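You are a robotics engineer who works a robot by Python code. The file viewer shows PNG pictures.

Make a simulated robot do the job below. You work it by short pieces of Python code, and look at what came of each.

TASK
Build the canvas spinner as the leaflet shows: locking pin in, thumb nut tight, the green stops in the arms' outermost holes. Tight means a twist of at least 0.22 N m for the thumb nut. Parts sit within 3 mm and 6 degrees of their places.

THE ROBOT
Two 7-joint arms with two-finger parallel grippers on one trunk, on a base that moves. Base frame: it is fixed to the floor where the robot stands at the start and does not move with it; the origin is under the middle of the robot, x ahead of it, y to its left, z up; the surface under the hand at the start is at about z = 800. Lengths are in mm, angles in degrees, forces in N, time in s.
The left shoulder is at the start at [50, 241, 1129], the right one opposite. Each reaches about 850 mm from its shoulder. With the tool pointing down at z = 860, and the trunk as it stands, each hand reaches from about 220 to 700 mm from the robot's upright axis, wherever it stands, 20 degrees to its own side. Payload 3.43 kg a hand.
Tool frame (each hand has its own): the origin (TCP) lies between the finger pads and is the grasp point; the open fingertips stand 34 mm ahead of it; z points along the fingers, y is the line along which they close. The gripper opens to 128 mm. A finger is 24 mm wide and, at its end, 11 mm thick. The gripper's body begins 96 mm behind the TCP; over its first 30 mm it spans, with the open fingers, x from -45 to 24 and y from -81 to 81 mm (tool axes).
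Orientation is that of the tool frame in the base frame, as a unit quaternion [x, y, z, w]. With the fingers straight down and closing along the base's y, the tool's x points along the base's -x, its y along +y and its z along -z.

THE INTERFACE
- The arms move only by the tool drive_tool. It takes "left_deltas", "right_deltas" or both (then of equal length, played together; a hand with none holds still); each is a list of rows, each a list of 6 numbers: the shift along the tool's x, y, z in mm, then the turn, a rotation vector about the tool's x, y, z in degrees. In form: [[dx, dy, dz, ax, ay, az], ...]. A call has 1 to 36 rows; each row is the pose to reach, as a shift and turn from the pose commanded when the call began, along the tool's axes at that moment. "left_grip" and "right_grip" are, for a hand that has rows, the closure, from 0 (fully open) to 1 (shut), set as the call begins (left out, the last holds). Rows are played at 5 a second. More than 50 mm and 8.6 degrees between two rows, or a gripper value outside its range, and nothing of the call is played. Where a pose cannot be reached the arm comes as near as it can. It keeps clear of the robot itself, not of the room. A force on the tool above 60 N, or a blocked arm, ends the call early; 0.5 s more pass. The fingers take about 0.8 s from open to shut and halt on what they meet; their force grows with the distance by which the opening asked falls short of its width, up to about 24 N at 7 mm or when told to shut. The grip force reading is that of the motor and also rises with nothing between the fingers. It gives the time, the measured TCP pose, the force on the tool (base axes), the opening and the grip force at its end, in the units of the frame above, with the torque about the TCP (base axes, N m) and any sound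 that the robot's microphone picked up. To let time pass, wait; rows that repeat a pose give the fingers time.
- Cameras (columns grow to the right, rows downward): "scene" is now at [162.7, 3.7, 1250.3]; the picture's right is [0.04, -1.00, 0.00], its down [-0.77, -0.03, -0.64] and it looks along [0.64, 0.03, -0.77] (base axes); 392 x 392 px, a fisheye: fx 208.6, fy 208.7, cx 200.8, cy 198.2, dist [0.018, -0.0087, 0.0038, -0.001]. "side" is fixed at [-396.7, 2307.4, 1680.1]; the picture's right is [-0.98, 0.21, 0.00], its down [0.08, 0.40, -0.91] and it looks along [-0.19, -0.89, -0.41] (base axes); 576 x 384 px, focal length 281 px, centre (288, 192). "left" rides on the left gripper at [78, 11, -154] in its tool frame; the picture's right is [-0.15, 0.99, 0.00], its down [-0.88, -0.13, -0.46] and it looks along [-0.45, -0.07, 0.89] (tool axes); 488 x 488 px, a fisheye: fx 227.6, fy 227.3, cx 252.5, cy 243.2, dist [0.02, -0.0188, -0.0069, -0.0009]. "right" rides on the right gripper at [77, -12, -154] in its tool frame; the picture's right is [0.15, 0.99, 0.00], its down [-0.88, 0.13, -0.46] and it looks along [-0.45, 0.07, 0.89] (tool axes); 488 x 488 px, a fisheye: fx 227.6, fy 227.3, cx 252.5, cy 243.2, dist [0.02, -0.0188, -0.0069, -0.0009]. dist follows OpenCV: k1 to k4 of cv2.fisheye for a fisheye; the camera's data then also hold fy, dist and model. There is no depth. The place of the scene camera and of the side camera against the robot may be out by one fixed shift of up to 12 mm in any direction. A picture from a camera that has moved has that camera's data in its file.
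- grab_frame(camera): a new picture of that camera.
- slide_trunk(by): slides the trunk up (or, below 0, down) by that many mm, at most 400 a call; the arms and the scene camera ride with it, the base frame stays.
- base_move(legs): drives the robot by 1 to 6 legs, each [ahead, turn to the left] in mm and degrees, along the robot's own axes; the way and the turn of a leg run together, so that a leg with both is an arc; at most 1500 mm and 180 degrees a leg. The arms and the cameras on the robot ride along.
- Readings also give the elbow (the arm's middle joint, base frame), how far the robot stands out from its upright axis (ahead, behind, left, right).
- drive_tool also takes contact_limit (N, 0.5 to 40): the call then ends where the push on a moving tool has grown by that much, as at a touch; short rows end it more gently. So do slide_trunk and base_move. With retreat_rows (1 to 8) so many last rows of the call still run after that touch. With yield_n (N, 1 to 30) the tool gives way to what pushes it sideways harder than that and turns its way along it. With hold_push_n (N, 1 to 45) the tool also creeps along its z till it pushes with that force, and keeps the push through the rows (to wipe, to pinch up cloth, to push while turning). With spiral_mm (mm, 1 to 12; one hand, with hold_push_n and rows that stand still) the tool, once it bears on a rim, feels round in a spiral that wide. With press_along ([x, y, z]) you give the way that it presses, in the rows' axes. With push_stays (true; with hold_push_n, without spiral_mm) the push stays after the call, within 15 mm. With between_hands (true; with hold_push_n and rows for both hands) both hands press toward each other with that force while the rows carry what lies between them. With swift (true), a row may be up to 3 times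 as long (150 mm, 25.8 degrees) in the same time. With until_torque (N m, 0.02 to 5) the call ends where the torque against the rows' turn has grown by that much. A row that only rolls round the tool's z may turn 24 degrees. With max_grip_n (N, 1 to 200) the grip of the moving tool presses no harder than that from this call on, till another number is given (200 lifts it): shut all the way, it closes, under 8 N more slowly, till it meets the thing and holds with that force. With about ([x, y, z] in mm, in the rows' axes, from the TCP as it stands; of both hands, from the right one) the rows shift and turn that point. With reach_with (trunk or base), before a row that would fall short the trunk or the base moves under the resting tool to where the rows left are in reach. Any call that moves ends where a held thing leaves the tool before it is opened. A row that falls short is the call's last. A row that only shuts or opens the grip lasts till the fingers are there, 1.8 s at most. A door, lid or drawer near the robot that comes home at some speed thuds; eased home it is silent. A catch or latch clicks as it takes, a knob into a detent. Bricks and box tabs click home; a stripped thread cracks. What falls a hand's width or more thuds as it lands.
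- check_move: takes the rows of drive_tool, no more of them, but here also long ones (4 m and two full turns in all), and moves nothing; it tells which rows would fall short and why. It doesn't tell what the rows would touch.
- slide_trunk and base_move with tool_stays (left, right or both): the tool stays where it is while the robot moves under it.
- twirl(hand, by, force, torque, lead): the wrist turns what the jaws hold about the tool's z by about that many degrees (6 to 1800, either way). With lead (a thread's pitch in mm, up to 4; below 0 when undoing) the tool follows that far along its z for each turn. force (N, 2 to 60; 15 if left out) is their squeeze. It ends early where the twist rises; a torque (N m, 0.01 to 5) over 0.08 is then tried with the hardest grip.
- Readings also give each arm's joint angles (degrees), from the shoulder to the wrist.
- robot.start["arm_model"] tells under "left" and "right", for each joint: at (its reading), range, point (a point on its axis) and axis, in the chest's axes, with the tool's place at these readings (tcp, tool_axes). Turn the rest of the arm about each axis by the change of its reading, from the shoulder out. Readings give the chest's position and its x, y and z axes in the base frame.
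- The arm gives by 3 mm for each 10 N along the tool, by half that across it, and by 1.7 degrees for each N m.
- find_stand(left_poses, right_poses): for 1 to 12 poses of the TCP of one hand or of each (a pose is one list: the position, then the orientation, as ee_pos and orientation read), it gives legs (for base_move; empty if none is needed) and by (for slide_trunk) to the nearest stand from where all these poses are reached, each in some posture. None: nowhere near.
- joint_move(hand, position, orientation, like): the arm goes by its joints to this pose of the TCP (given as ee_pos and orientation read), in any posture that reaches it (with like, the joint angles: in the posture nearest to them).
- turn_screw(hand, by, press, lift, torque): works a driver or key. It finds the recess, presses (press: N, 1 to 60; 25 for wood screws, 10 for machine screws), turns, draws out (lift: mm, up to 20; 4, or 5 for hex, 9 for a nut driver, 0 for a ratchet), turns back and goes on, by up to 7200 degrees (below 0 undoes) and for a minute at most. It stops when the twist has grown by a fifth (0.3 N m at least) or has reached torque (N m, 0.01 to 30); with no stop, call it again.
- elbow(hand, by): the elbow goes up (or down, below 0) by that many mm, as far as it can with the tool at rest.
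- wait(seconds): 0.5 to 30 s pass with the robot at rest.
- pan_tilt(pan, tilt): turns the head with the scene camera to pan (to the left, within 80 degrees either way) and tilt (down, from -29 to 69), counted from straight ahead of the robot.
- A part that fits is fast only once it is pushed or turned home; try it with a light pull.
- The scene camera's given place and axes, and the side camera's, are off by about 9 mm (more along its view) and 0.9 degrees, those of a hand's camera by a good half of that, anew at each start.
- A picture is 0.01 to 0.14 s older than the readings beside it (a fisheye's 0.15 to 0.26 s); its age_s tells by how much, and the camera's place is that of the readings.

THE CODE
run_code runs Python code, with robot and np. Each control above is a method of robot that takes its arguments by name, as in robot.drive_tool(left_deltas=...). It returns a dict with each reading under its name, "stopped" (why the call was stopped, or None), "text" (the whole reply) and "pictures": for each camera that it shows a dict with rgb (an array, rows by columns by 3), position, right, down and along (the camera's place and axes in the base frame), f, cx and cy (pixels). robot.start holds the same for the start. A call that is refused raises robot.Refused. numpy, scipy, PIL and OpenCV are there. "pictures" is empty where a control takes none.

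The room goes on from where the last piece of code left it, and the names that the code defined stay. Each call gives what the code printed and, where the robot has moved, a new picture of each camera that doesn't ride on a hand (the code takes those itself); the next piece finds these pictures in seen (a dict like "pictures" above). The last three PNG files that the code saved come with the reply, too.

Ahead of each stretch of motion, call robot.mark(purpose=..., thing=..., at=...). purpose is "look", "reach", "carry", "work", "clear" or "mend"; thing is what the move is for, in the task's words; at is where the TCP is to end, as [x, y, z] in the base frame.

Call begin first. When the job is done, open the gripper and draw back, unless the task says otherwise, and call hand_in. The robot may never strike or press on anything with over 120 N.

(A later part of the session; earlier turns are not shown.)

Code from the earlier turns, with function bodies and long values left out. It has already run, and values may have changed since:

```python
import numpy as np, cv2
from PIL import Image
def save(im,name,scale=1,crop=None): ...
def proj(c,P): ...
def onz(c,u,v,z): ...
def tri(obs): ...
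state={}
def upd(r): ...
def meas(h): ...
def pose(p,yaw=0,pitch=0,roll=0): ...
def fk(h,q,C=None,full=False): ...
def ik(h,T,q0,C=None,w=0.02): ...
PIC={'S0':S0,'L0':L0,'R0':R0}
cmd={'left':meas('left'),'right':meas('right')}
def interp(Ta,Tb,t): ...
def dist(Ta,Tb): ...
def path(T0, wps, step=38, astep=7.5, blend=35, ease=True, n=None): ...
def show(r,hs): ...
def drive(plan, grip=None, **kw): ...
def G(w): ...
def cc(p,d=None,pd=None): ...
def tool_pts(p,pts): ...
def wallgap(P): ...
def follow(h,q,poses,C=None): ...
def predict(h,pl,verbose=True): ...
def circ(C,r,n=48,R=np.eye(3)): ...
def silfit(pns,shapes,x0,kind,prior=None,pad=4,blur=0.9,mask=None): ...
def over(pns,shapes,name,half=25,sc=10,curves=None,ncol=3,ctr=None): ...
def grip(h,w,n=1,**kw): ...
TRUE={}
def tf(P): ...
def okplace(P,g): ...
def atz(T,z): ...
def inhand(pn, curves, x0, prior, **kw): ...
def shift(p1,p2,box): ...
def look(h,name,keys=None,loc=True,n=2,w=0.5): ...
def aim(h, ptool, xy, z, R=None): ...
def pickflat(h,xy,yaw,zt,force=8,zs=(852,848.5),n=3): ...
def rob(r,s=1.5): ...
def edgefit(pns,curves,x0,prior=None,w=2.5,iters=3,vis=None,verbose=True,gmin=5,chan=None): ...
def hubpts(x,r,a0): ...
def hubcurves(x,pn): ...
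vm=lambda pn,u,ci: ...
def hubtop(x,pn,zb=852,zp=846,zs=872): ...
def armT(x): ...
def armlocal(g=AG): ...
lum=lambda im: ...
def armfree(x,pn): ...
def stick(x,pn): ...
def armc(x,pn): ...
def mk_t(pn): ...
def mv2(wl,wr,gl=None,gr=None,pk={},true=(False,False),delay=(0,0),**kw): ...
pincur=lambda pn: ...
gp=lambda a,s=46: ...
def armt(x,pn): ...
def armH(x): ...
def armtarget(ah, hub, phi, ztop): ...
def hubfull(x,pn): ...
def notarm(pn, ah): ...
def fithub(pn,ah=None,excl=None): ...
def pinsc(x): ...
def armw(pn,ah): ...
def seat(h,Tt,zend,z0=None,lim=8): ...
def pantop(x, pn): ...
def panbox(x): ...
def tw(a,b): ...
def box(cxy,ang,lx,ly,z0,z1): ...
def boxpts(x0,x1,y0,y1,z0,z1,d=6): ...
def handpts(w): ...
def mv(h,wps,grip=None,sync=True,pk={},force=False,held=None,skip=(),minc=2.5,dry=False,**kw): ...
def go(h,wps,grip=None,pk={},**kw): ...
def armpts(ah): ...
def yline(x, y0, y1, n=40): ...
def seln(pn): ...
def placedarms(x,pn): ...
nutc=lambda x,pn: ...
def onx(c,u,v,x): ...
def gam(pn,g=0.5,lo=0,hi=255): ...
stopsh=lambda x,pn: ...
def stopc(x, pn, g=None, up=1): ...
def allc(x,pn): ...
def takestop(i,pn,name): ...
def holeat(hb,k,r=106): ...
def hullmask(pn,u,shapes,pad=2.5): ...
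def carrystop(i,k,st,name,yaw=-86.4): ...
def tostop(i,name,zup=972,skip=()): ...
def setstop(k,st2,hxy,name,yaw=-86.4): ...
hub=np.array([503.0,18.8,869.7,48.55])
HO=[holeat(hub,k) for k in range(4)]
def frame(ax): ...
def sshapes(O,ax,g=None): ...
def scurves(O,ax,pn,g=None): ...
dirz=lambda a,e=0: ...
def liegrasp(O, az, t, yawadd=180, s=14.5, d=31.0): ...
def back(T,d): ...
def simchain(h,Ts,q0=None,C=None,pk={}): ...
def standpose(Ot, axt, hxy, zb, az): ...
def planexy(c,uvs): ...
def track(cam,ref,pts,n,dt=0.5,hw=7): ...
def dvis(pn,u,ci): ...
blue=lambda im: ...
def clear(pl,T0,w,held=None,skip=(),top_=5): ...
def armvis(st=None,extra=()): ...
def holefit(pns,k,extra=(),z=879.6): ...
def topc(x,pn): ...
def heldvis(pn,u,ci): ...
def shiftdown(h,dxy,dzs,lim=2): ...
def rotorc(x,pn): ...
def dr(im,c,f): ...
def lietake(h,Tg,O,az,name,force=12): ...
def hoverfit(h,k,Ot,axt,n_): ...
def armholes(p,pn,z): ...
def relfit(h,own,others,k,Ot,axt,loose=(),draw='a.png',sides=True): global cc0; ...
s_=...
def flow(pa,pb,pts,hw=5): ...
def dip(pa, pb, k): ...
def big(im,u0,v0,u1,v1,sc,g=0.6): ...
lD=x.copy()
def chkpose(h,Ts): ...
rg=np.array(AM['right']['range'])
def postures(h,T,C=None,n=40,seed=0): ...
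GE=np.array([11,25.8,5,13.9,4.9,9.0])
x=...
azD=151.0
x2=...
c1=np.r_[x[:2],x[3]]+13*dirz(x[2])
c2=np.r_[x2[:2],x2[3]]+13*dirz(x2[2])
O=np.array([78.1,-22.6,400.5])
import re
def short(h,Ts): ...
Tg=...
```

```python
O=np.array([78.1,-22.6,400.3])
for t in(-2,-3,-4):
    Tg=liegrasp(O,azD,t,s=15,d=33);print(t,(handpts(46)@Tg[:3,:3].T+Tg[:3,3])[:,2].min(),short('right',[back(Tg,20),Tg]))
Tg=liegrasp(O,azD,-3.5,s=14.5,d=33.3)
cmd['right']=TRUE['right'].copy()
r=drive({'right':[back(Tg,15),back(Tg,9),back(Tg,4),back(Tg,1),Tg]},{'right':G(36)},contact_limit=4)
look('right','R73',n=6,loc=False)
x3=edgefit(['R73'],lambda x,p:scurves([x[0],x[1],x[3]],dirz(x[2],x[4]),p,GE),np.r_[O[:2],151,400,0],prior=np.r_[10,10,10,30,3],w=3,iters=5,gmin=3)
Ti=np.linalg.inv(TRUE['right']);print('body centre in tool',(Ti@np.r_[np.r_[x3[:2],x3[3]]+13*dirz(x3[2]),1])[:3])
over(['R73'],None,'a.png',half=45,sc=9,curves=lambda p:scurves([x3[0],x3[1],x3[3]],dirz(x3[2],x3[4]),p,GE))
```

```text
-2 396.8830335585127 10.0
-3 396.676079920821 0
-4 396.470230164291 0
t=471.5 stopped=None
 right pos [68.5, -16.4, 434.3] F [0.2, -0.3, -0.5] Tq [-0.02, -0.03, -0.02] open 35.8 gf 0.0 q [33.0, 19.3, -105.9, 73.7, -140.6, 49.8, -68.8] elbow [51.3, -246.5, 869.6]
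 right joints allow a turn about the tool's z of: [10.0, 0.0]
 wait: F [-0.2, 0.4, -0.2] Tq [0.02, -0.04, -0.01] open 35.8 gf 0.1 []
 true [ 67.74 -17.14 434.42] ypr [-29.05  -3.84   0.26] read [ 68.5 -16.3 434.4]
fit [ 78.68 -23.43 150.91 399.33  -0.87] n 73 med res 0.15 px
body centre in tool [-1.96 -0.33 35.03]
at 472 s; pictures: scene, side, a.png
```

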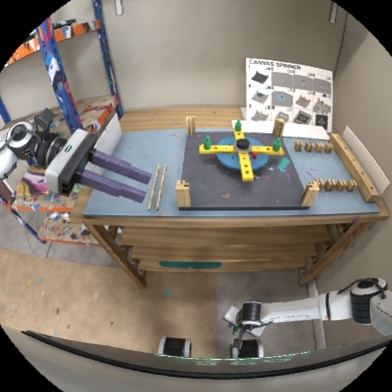

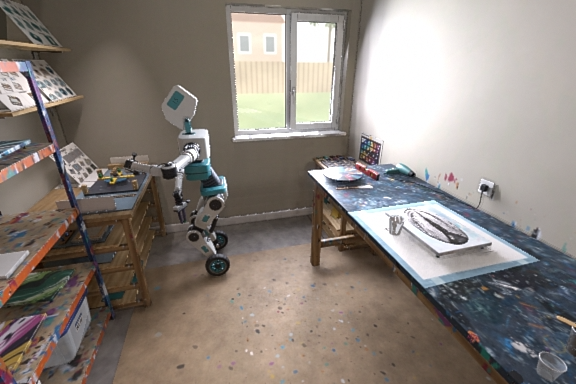

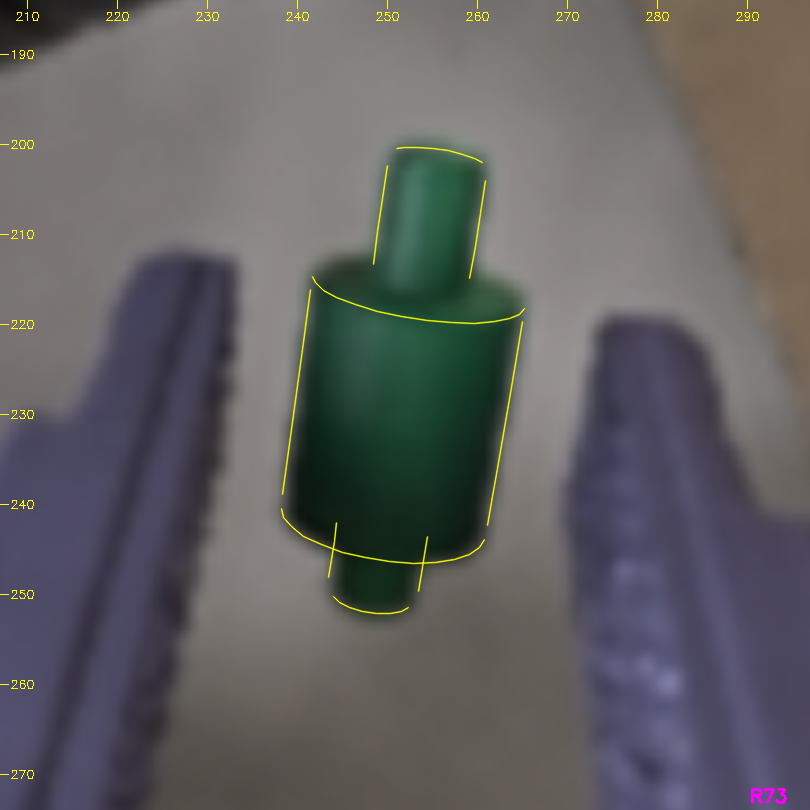

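```python
r=grip('right',0,n=1,max_grip_n=5)
if state['right_opening']>24: r=robot.wait(seconds=0.6);upd(r);show(r,['right'])
look('right','R74',n=4,loc=False)
def fit_t(pn,x0):
    return inhand(pn,lambda x,p:scurves(x[:3],[np.cos(np.radians(x[3])),0,np.sin(np.radians(x[3]))],p,GE),x0,np.array([3,1,3,3]),w=2.5,iters=4,gmin=3,vis=lambda pn,u,ci:np.full(len(u),ci not in(2,3)))
xt=fit_t('R74',np.array([-15,0,34,4.]))
if 19<state['right_opening']<23:
    cmd['right']=meas('right');T0=meas('right')
    r=drive({'right':[atz(T0,T0[2,3]+d) for d in(2,5,8)]})
    look('right','R75',n=4,loc=False);xt2=fit_t('R75',xt)
    pts=[tool_pts(PIC['R74'],[xt[:3]+[d,0,0]])[0] for d in(-7,0,26,38)]
    print('in-hand flow px',flow('R74','R75',pts))
    over(['R74t','R75t'],None,'a.png',half=40,sc=9,curves=lambda p:scurves(xt[:3],[np.cos(np.radians(xt[3])),0,np.sin(np.radians(xt[3]))],p,GE))
```

```text
t=474.8 stopped=None
 right pos [68.5, -16.4, 434.3] F [0.6, -0.3, -0.3] Tq [-0.01, 0.04, -0.01] open 21.1 gf 5.9 q [33.0, 19.3, -105.9, 73.7, -140.6, 49.8, -68.8] elbow [51.3, -246.5, 869.6]
 right joints allow a turn about the tool's z of: [20.0, 0.0]
 wait: F [0.6, -0.8, 0.2] Tq [0.04, -0.02, 0.01] open 21.1 gf 5.4 []
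 true [ 67.74 -17.15 434.42] ypr [-29.04  -3.84   0.25] read [ 68.5 -16.4 434.3]
fit [-15.13   0.16  34.37   5.08] n 59 med res 0.15 px
t=476.2 stopped=None
 right pos [67.7, -16.8, 442.4] F [-0.9, 0.2, 0.5] Tq [0.01, 0.01, -0.02] open 21.1 gf 5.8 q [33.6, 20.3, -105.8, 76.1, -140.9, 51.1, -68.0] elbow [55.4, -253.2, 872.8]
 right joints allow a turn about the tool's z of: [270.0, -10.0]
 wait: F [1.1, 0.5, -1.0] Tq [-0.01, -0.03, -0.01] open 21.1 gf 5.8 []
 true [ 67.02 -17.14 442.72] ypr [-29.08  -3.93   0.26] read [ 67.9 -17.  442.2]
fit [-15.04   0.14  34.19   5.08] n 58 med res 0.15 px
in-hand flow px [[ 0.   0. ]
 [ 0.   0. ]
 [-0.2  0. ]
 [ 0.   0. ]]
at 477 s; pictures: scene, side, a.png
```

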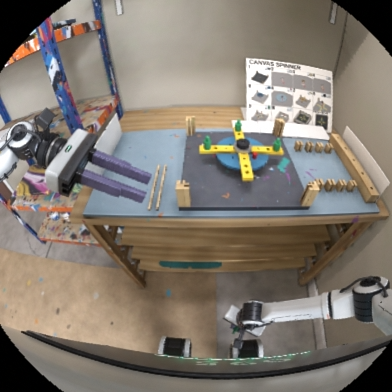

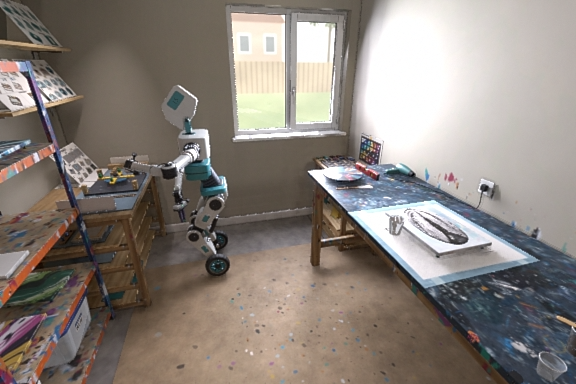

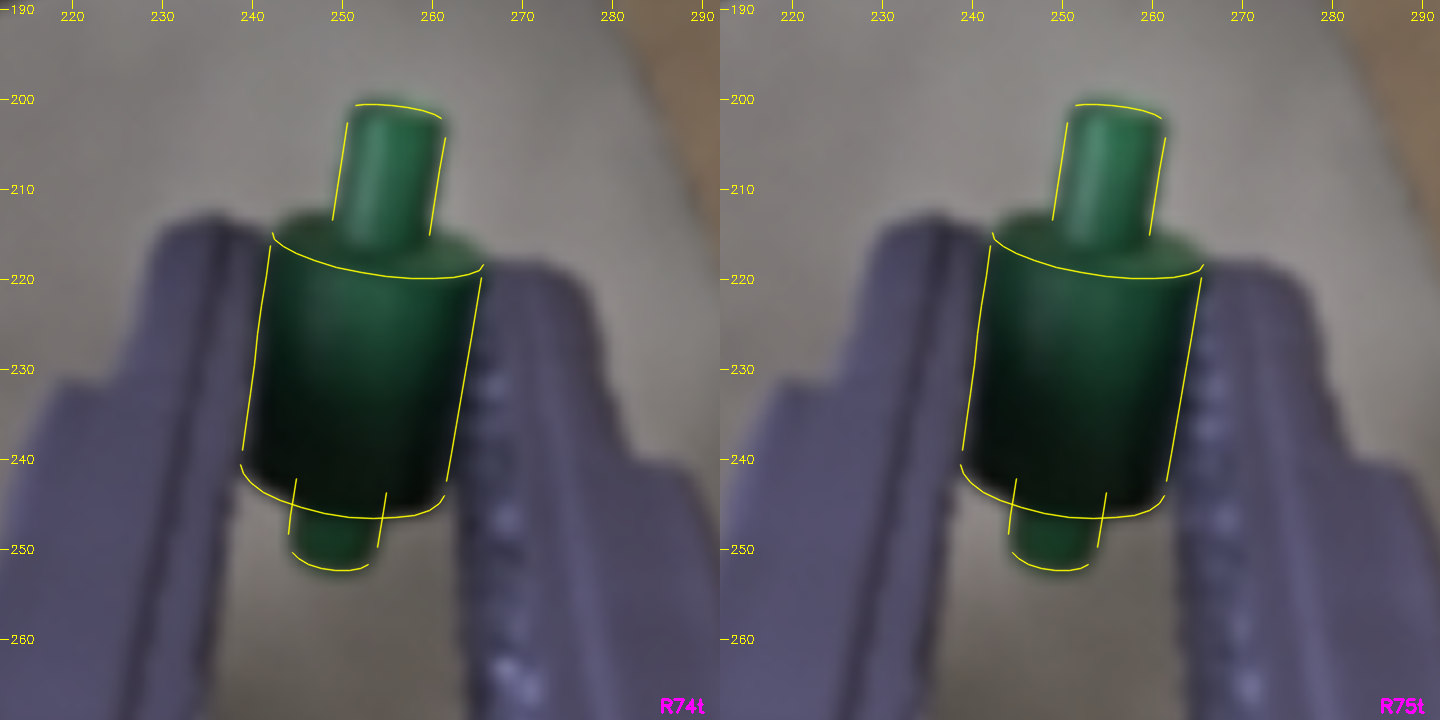

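```python
Ot=np.array([-15.1,0,34.2]);axt=np.array([np.cos(np.radians(4.3)),0,np.sin(np.radians(4.3))])
held=np.vstack(sshapes(Ot,axt))
Tp=standpose(Ot,axt,HO[2],898,3);Pre=Tp.copy();Pre[:3,3]+=[-150,-8,12]
T0=meas('right');U=T0.copy();U[:3,3]+=[25,-12,90]
qU=follow('right',state['right_joint angles'],path(T0,[U]))[-1][0]
qP,e=ik('right',Tp,np.array([45,28,-88,110,-50,-80,-85.]));print(qP.round(),e)
qPre=follow('right',qP,path(Tp,[Pre]))[-1][0];print('pre',qPre.round(),Pre[:3,3])
for name,qe in(('pre',qPre),('hover',qP)):
    pl=[fk('right',qU+(qe-qU)*s) for s in np.linspace(0,1,25)[1:]]
    print(name,[tuple(T[:3,3].round().astype(int).tolist()) for T in pl[2::3]]);clear(pl,U,22,held)
# the same swing as rows
pl=[fk('right',qU+(qPre-qU)*s) for s in np.linspace(0,1,9)[1:]];pl[-1]=Pre
rows=path(T0,[U]+pl+[Tp],blend=30);print(len(rows));predict('right',rows);clear(rows,T0,22,held)
print(chkpose('right',rows[:36]))
```

```text
[ 42.  30. -85. 113. -50. -81. -88.] 0.004529239229731988
pre [ 30.  31. -97. 132. -69. -98. -99.] [212.02   2.39 922.49]
pre [(47, 77, 573), (24, 161, 651), (29, 212, 748), (62, 225, 841), (111, 200, 911), (163, 148, 946), (201, 78, 947), (212, 2, 922)]
 clearance: post-1+1 100@0.86, table 101@0.99, plate 102@0.99, armNear 121@0.99, post-1-1 150@0.99
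hover [(76, 66, 569), (82, 146, 636), (114, 199, 718), (167, 217, 800), (231, 199, 866), (292, 152, 908), (340, 86, 921), (362, 10, 910)]
 clearance: post-1+1 -5@0.76, armNear 9@0.99, disc 27@0.99, table 44@0.64, plate 52@0.72
32
 pred right end q [  20.   24.  -61.  113.  -60.  -64. -100.] elbow [   4. -273.  854.] min margin 13 max err 0.1 min wall gap 264 rows 32
 clearance: armNear 9@0.99, disc 27@0.99, table 55@0.99, plate 61@0.99, lockpin 63@0.99
right hand would fall short: row 14, 15, 16, 17, 18, 19, 20, 21, 22, 23, 24, 25, 26, 27, 28, 29 (row 14: the arm would meet the robot's body; short by 7.0 mm and 2.0 degrees; another posture of the arm reaches the last pose; with reach_with the robot looks for a place from which the rows are in reach)
at 477 s; pictures: scene, side
```

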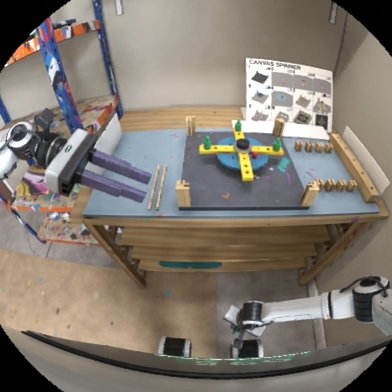

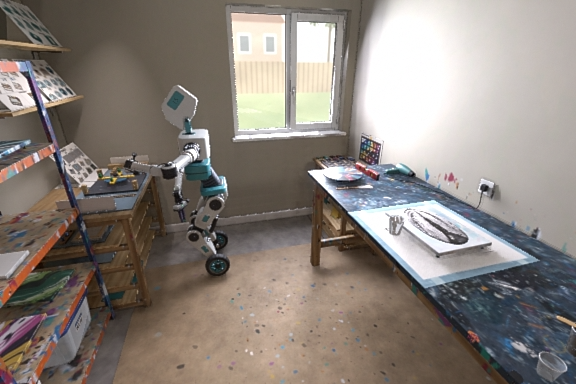

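```python
TL=meas('left');HL=handpts(36)@TL[:3,:3].T+TL[:3,3]
from scipy.spatial import cKDTree
kd=cKDTree(HL);HP=np.vstack([handpts(22)[::3],held])
def evalrows(rows,verbose=False):
    o=follow('right',state['right_joint angles'],rows);Q=np.array([q for q,_,_ in o])
    mg=np.minimum(Q-rg[:,0],rg[:,1]-Q).min();dq=np.abs(np.diff(Q,axis=0)).max()
    dl=min(kd.query(HP@T[:3,:3].T+T[:3,3])[0].min() for T in rows)
    return Q[-1].round(),round(mg),round(dq),round(max(e for _,_,e in o),1),round(dl),round(min(wallgap(el) for _,el,_ in o))
for U1,U2,U3 in[(pose([130,-50,600],-42,-20),pose([190,10,820],-85,-70),pose([250,40,915],-135,-92)),
                (pose([130,-50,600],-42,-20),pose([190,0,830],-95,-75),pose([255,20,920],-140,-96)),
                (pose([135,-40,600],-40,-25),pose([195,30,820],-85,-80),pose([250,50,915],-135,-97))]:
    rows=path(T0,[U,U1,U2,U3,Tp],blend=50,astep=7.8,step=40);print(len(rows),evalrows(rows));clear(rows,T0,22,held)
    print(chkpose('right',rows[:36])[:200])
```

```text
27 (array([   3.,   10.,  -41.,  113.,  -67.,  -44., -112.]), 15, 11, np.float64(0.1), 153, 146)
 clearance: armNear 9@0.99, table 25@0.48, disc 27@0.99, post-1-1 39@0.37, plate 51@0.39
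every row is in reach
27 (array([ -11.,  -12.,  -23.,  113.,  -66.,  -20., -132.]), 11, 11, np.float64(0.3), 153, 140)
 clearance: armNear 9@0.99, disc 27@0.99, table 37@0.43, post-1-1 49@0.34, plate 59@0.32
every row is in reach
28 (array([ -11.,  -12.,  -23.,  113.,  -66.,  -19., -133.]), 11, 12, np.float64(0.2), 146, 167)
 clearance: table 8@0.35, armNear 9@0.99, post-1-1 18@0.36, plate 26@0.38, disc 27@0.99
every row is in reach
at 477 s; pictures: scene, side
```

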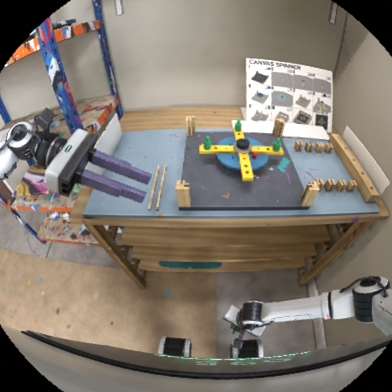

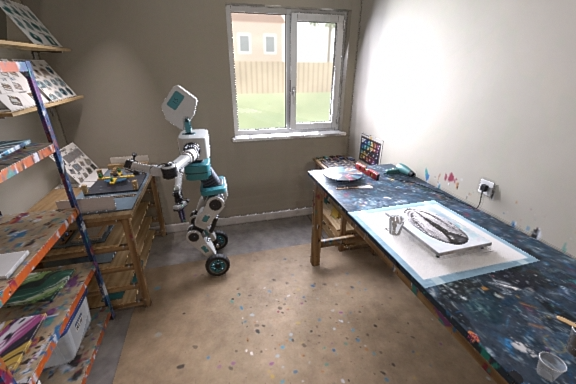

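```python
U1,U2,U3=(pose([120,-45,600],-42,-20),pose([168,15,820],-85,-70),pose([235,45,918],-135,-92))
Tp=standpose(Ot,axt,HO[2],901,3);U4=Tp.copy();U4[:3,3]+=[-45,0,10]
rows=path(T0,[U,U1,U2,U3,U4,Tp],blend=50,astep=7.4,step=36);print(len(rows),evalrows(rows));c=clear(rows,T0,22,held)
t=chkpose('right',rows);print(t)
if 'every row' in t and c>8:
    robot.mark(purpose='mend',thing='green stop, back into the near arm',at=[float(v) for v in standpose(Ot,axt,HO[2],881,3)[:3,3]])
    cmd['right']=meas('right');r=drive({'right':rows})
    O,ax=hoverfit('right',2,Ot,axt,('R76','L64','S27'))
    xt2=fit_t('R76',xt)
    over(['R76','L64','S27'],lambda p:sshapes(O,ax),'a.png',half=35,sc=9,curves=lambda p:[circ([*HO[2],879.7],5.3),circ([*holeat(hub,2,81),879.7],5.3)])
    save(PIC['R76'],'b.png',2);save(PIC['L64'],'c.png',2)
```

```text
29 (array([   4.,   11.,  -42.,  114.,  -66.,  -45., -113.]), 12, 10, np.float64(0.2), 149, 143)
 clearance: armNear 12@0.99, disc 30@0.99, table 42@0.46, post-1-1 52@0.37, plate 62@0.99
every row is in reach
t=483.1 stopped=None
 right pos [361.5, 12.3, 916.8] F [0.6, 0.1, -0.7] Tq [0.02, 0.03, -0.06] open 21.1 gf 5.9 q [3.8, 10.5, -41.9, 113.1, -66.6, -45.4, -111.7] elbow [-74.9, -209.1, 818.7]
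 right joints allow a turn about the tool's z of: [30.0, -130.0]
 wait: F [0.2, -0.1, 0.9] Tq [-0.01, 0.03, 0.02] open 21.1 gf 5.9 []
R76 no features
 true [360.86  13.64 915.27] ypr [   5.28  -85.58 -177.83] read [361.3  12.4 916.6]
L64 n 4 med 0.08 max 0.18 delta [ 0.64  1.37  0.   -0.14  0.02 -0.05] true-read at tip [-0.51  1.56 -1.12]
 true [240.31 252.78 988.54] ypr [ 92.84 -59.87   0.57] read [242.3 250.9 990.1]
S27 n 5 med 0.14 max 0.56 delta [-0.09  0.31  0.29 -0.03 -0.12 -0.09] true-read at tip [-0.01  1.53 -0.75]
predicted base [396.07  15.59 902.85] [-0. -0.  1.]
fit [-15.75   0.26  35.92   4.67] n 57 med res 0.23 px
at 484 s; pictures: scene, side, a.png, b.png, c.png
```

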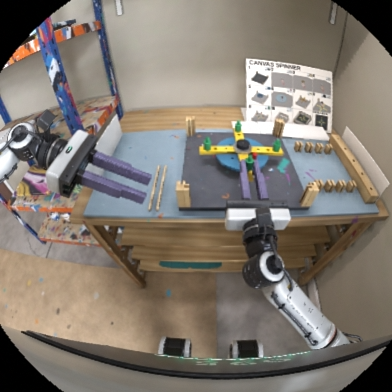

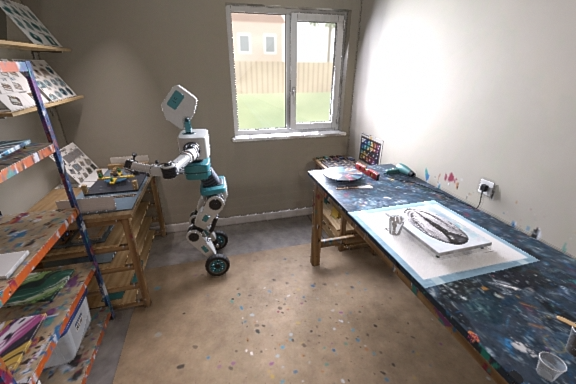

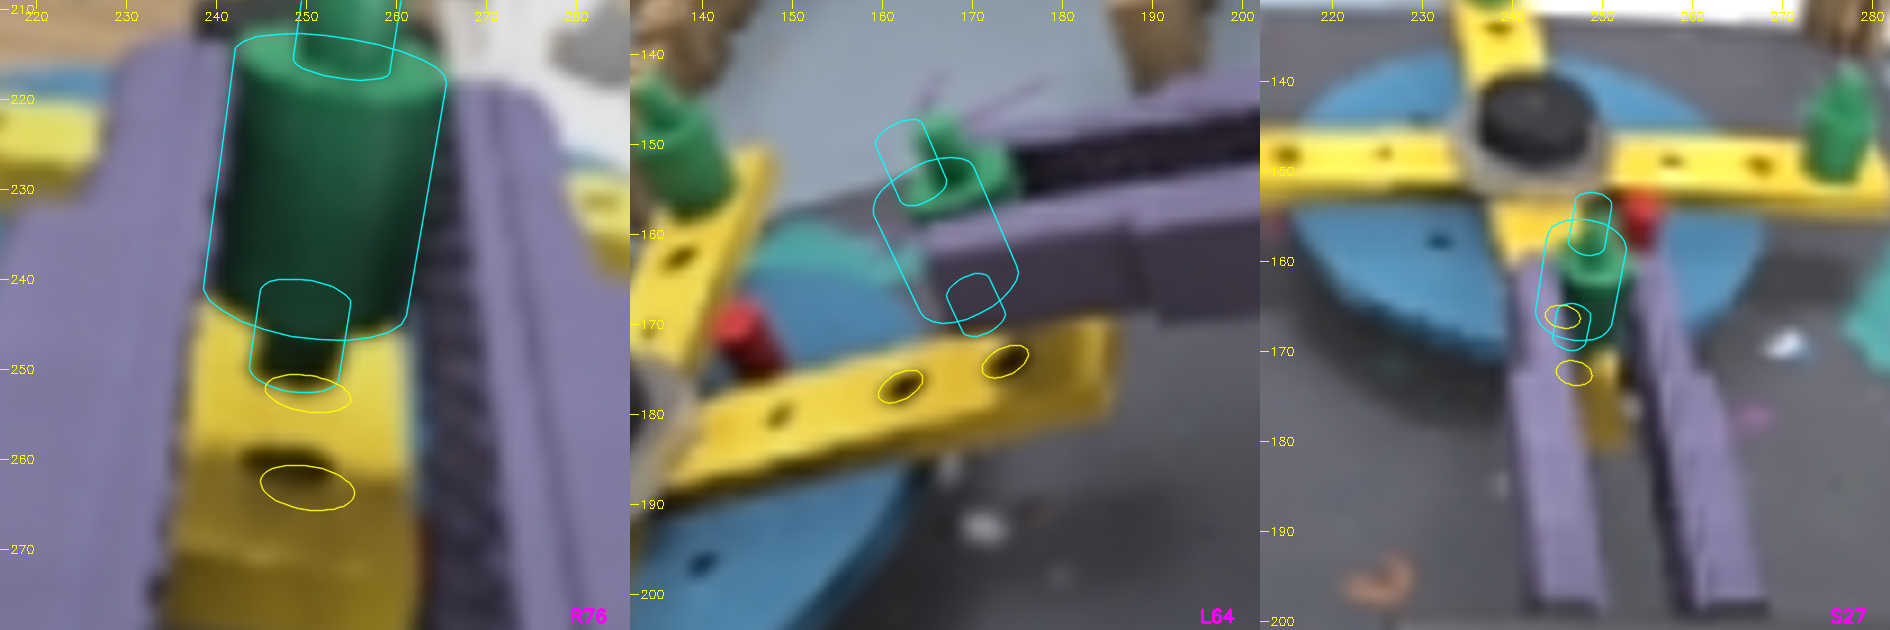

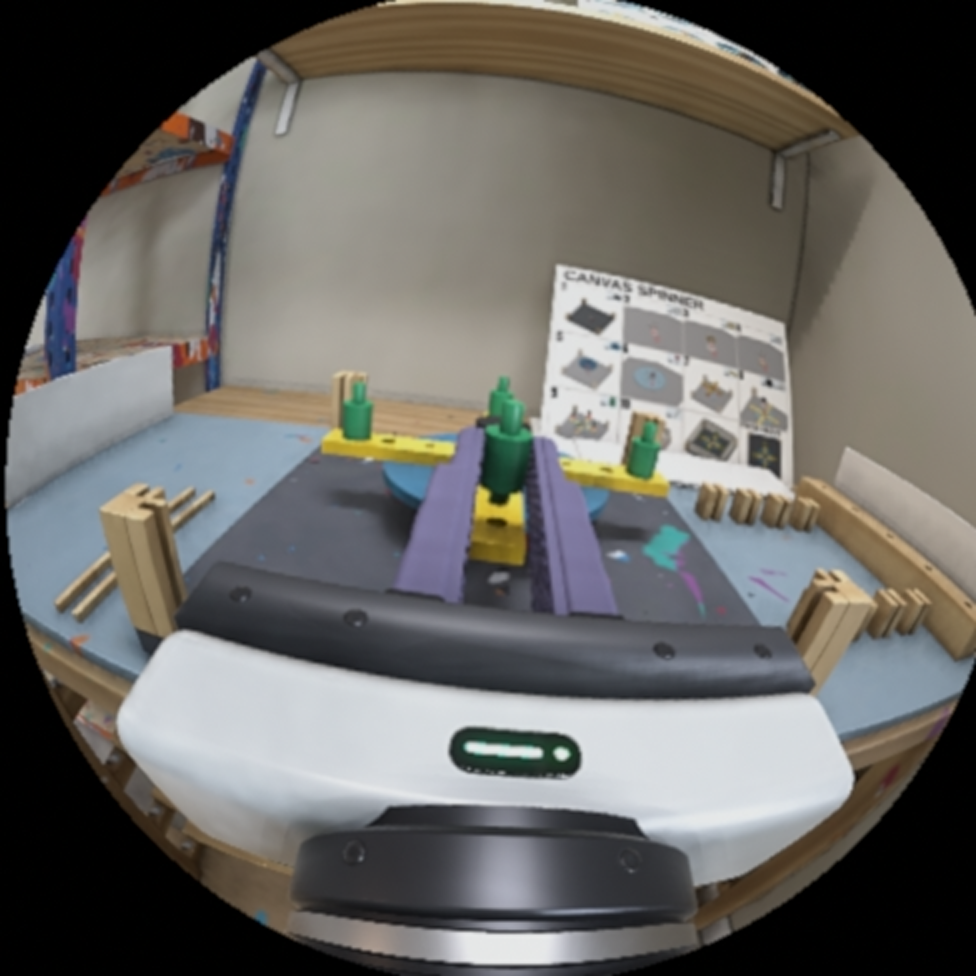

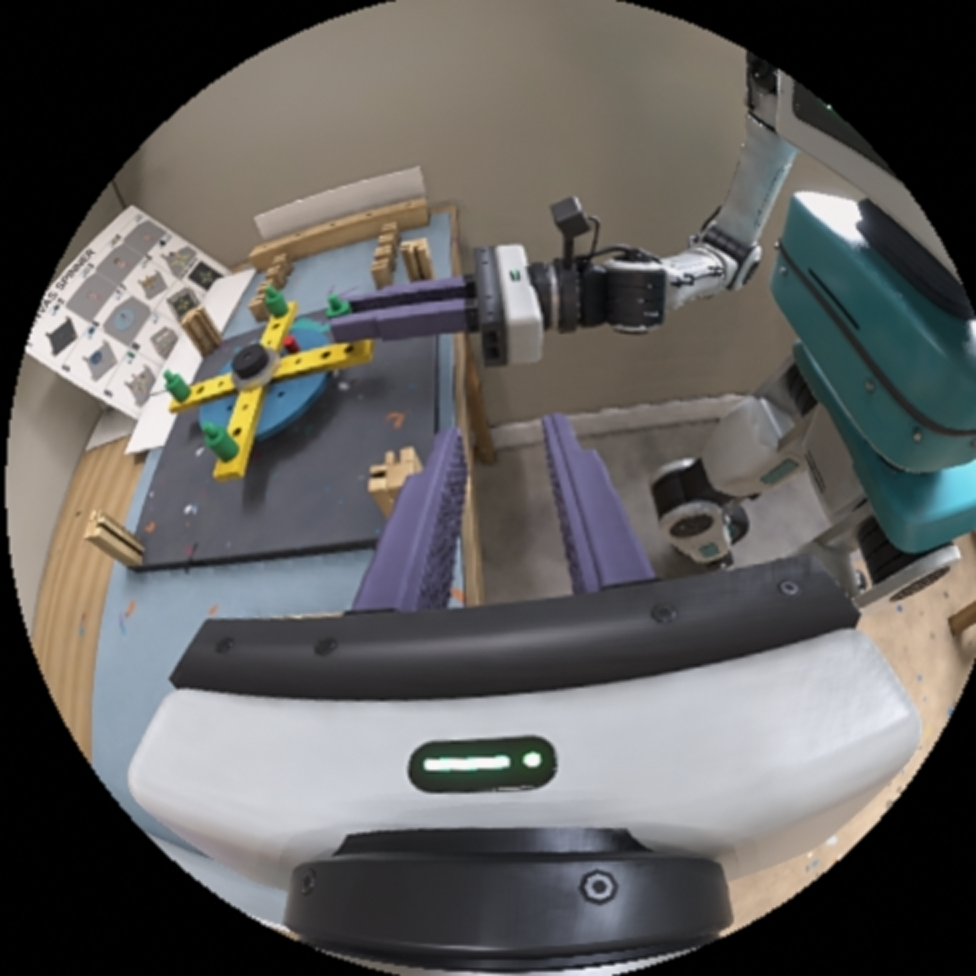

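```python
s_2=s_.replace("def relfit(","def relfit2(").replace("ip=[1,.3,1,.7],","ip=[1,.3,1,.7],init=np.zeros(6),w0=2.5,")
s_2=s_2.replace("C+=topc(xs,pn) if PIC[pn]['cam']!='scene' else topc(xs,pn)[:2]","C+=[c_ for i_,c_ in enumerate(scurves(Ow,aw,pn,GE)) if i_ not in(2,3)]+topc(xs,pn)[1:2] if pn==own else topc(xs,pn)[:2]")
s_2=s_2.replace("x=edgefit(pns,cv,np.zeros(len(pr)),prior=np.array(pr),w=2.5,iters=4","x0=np.zeros(len(pr));x0[19:25]=init;x=edgefit(pns,cv,x0,prior=np.array(pr),w=w0,iters=5")
s_2=s_2.replace("shp=[tool_pts(PIC[own],P) for P in sshapes(Ot,axt)]","shp=[tool_pts(PIC[own],P)+init[:3] for P in sshapes(Ot,axt)]")
exec(s_2)
top_t=tool_pts(PIC['R76'],[Ot+axt*25.7])[0]
Pq,res=tri([(cc('L64'),168.5,154.0),(cc('S27'),249.3,160.0)]);print(Pq,res,top_t,Pq-top_t)
SAME=('L64','S27')
A,W,O2,a2=relfit2('right','R76',['L64','S27','R70','L63'],2,Ot,axt,loose=('R76','L64'),ip=[1,.3,1,1.5],init=np.r_[Pq-top_t,0,0,0],w0=3)
```

```text
[389.18  13.38 928.13] [0.2 0.2] [396.02  15.51 928.55] [-6.84 -2.13 -0.42]
hole [396.19  12.89 183.44] base [389.72  13.57 903.27] axis [-0.03 -0.    1.  ] peg tip [389.98  13.6  894.27] 
 correction [ 6.21 -0.71] hand delta [-3.5  -1.69 -1.11 -0.03  0.27 -0.28] inhand delta [ 1.89  0.01 -2.68  1.84]
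at 484 s; pictures: a.png
```

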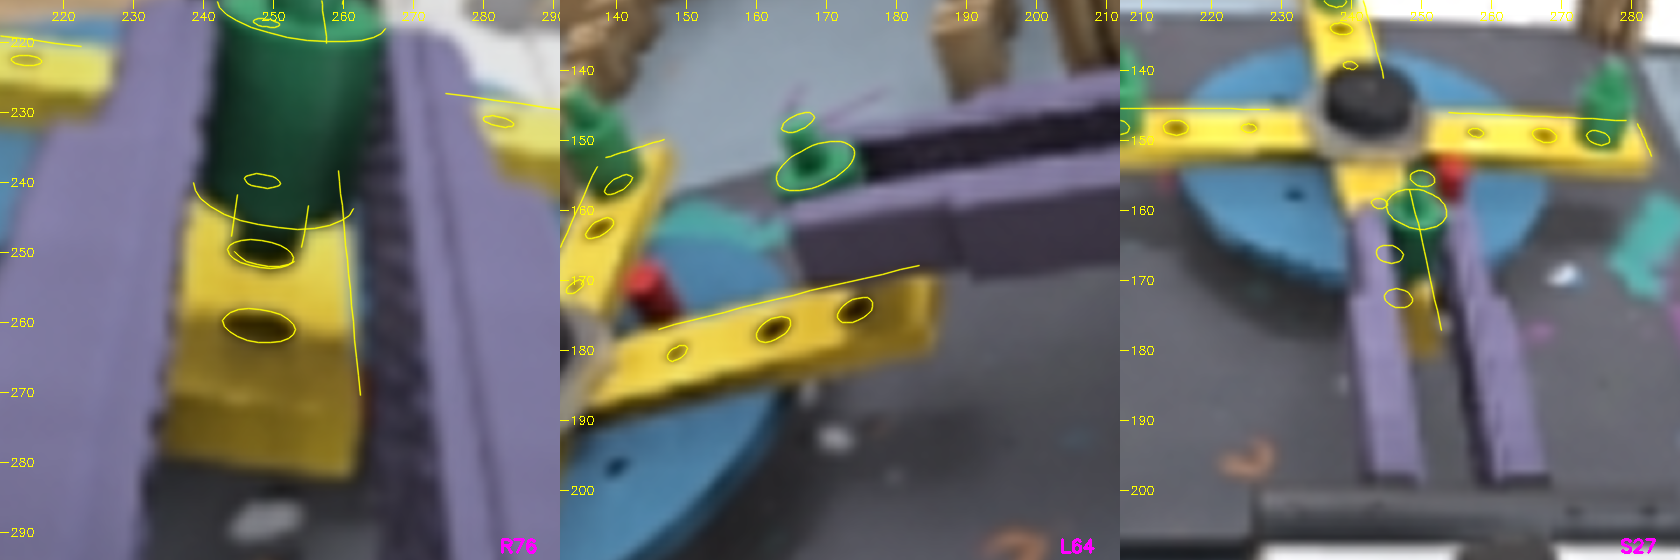

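```python
TRUE['right']=W.copy();Ot=O2.copy();tt=np.radians(3.0);axt=np.array([np.cos(tt),0,np.sin(tt)]);Ot=O2+13*(a2-axt)
Tn=standpose(Ot,axt,A[2,:2]-[0.2,0],892.3,3.3);print(Tn[:3,3]-W[:3,3],dist(W,Tn))
cmd['right']=W.copy();m=interp(W,Tn,0.6);m[:2,3]=interp(W,Tn,0.8)[:2,3]
r=drive({'right':[interp(W,Tn,0.3),m,interp(W,Tn,0.9),Tn]},contact_limit=2)
O,ax=hoverfit('right',2,Ot,axt,('R77','L65','S28'))
SAME=('L65','S28')
ini=np.r_[(Tn@np.r_[Ot,1])[:3]-O,0,0,0];print('init',ini)
A,W,O2,a2=relfit2('right','R77',['L65','S28','R70','L63'],2,Ot,axt,loose=('R77','L65'),ip=[.7,.3,.7,1],init=ini,w0=2.5)
```

```text
[  6.63  -0.89 -10.32] (np.float64(12.29585516892423), np.float64(1.2485857138021064))
 [right off target by 4.2 mm 0.6 deg]
t=484.8 stopped=None
 right pos [368.0, 10.6, 902.7] F [0.0, -0.1, 0.0] Tq [-0.01, -0.03, -0.03] open 21.1 gf 5.6 q [4.3, 10.9, -41.4, 111.4, -65.5, -44.3, -110.9] elbow [-69.9, -216.3, 819.2]
 right joints allow a turn about the tool's z of: [40.0, -130.0]
 wait: F [0.2, 0.1, -0.5] Tq [0.02, 0.0, -0.01] open 21.1 gf 6.2 []
R77 no features
 true [368.21  12.47 904.24] ypr [   5.7   -86.49 -177.82] read [368.1  10.6 902.9]
L65 n 5 med 0.10 max 0.19 delta [ 0.58  1.42  0.13 -0.14  0.02 -0.04] true-read at tip [-0.43  1.53 -1.25]
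 true [240.41 252.74 988.42] ypr [ 92.8  -59.87   0.54] read [242.3 250.9 990.2]
S28 n 4 med 0.24 max 0.57 delta [-0.1   0.27  0.46 -0.03 -0.11 -0.1 ] true-read at tip [ 0.3   1.38 -0.85]
predicted base [400.29  14.46 892.99] [-0.01 -0.    1.  ]
init [-4.31 -1.57 -0.69  0.    0.    0.  ]
hole [396.76  12.59 183.52] base [397.24  13.22 891.15] axis [-0.04 -0.    1.  ] peg tip [397.59  13.25 882.16] 
 correction [-0.84 -0.65] hand delta [-3.13 -0.9  -2.26 -0.06  0.05 -0.36] inhand delta [0.45 0.13 0.09 1.79]
at 485 s; pictures: scene, side, a.png
```

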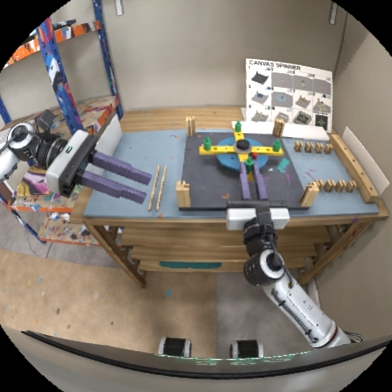

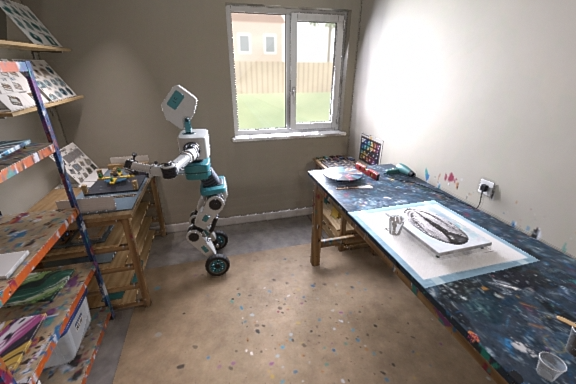

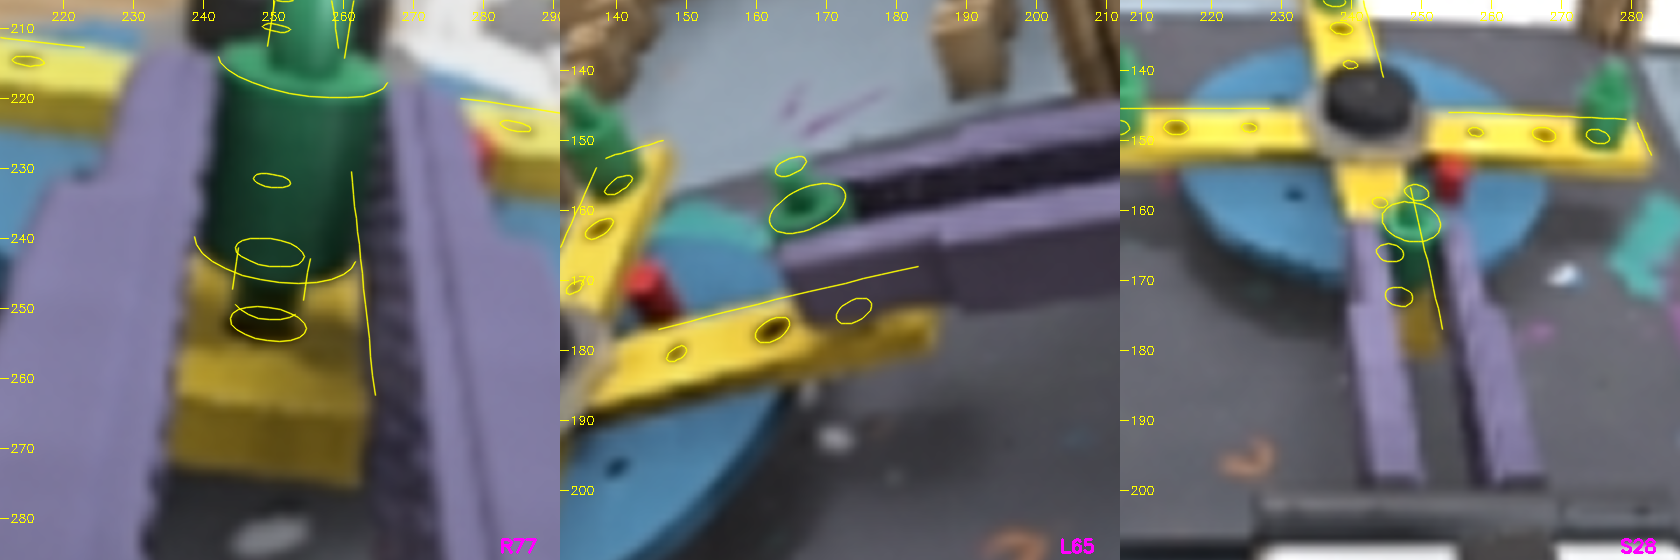

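```python
tt=np.radians(3.6);ax3=np.array([np.cos(tt),0,np.sin(tt)]);Ot3=O2+25*(a2-ax3)
ini=np.r_[(W@np.r_[Ot3,1])[:3]-tool_pts(PIC['R77'],[Ot3])[0],0,0,0]
A3,W3,O3,a3=relfit2('right','R77',['L65','S28','R70','L63'],2,Ot3,ax3,loose=('R77','L65'),ip=[.7,.3,.7,.2],init=ini,w0=2,draw=None)
ims=[cv2.resize((np.clip(PIC[p]['rgb'][195:280,225:280]/170.,0,1)**0.7*255).astype(np.uint8),None,fx=10,fy=10,interpolation=cv2.INTER_CUBIC) for p in('R75','R76','R77')]
Image.fromarray(np.hstack(ims)).save('a.png')
```

```text
hole [396.81  12.66 183.51] base [396.47  13.2  890.98] axis [-0. -0.  1.] peg tip [396.49  13.21 881.98] 
 correction [ 0.33 -0.55] hand delta [-3.28 -0.87 -2.23 -0.04  0.06 -0.39] inhand delta [-0.2   0.01  0.42  0.26]
at 485 s; pictures: a.png
```

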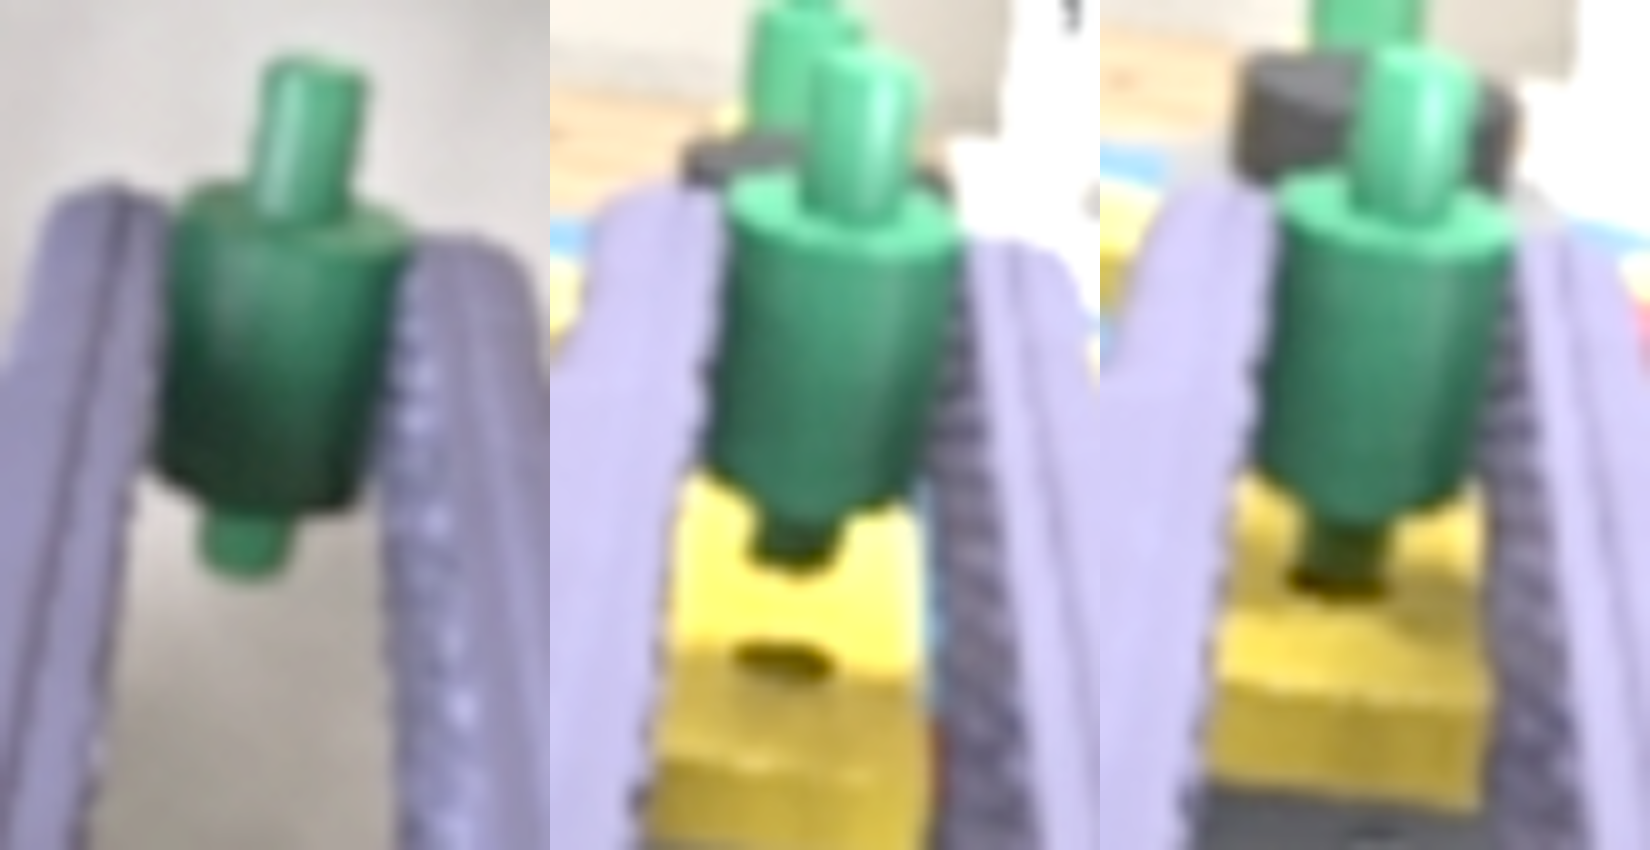

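```python
TRUE['right']=W3.copy();Ot,axt=O3,a3
r=shiftdown('right',[0.0,-0.1],[0.9,1.8,2.7,3.5,4.3],lim=2)
O,ax=hoverfit('right',2,Ot,axt,('R78','L66','S29'))
d=dip('L65','L66',2)
SAME=('L66','S29')
ini=np.r_[(W3@np.r_[Ot,1])[:3]-[0,0.1,4.3]-O,0,0,0]
A,W,O2,a2=relfit2('right','R78',['L66','S29'],2,Ot,axt,loose=('R78','L66'),ip=[.3,.2,.3,.2],init=ini,w0=2)
```

```text
[right off target by 4.7 mm 0.4 deg]
t=486.8 stopped=None
 right pos [368.8, 11.2, 900.3] F [0.1, -0.3, -0.9] Tq [-0.02, -0.02, 0.01] open 21.1 gf 6.1 q [4.1, 11.0, -41.4, 110.8, -66.3, -44.0, -109.9] elbow [-71.6, -214.7, 820.1]
 right joints allow a turn about the tool's z of: [40.0, -130.0]
 wait: F [-0.4, 1.1, -0.5] Tq [-0.05, -0.03, 0.01] open 21.1 gf 5.1 []
R78 no features
 true [368.92  12.33 900.12] ypr [   6.65  -86.56 -176.9 ] read [368.8  11.2 900.2]
L66 n 4 med 0.09 max 0.18 delta [ 0.63  1.38  0.02 -0.14  0.02 -0.04] true-read at tip [-0.51  1.56 -1.14]
 true [240.33 252.78 988.52] ypr [ 92.81 -59.87   0.55] read [242.3 250.9 990.2]
S29 n 5 med 0.09 max 0.40 delta [-0.14  0.27  0.2  -0.04 -0.12 -0.07] true-read at tip [-0.12  1.48 -0.73]
predicted base [400.44  14.18 889.08] [-0. -0.  1.]
 dip mm [([584, 24], 0.0), ([498, 100], 0.0), ([422, 14], 0.0), ([508, -62], 0.0)]
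hole [396.91  12.01 183.86] base [396.42  12.9  887.2 ] axis [-0.01 -0.    1.  ] peg tip [396.47  12.9  878.2 ] 
 correction [ 0.44 -0.89] hand delta [-4.21 -1.05 -1.86 -0.16  0.09 -0.44] inhand delta [ 0.01 -0.03  0.19  0.34]
at 487 s; pictures: scene, side, a.png
```

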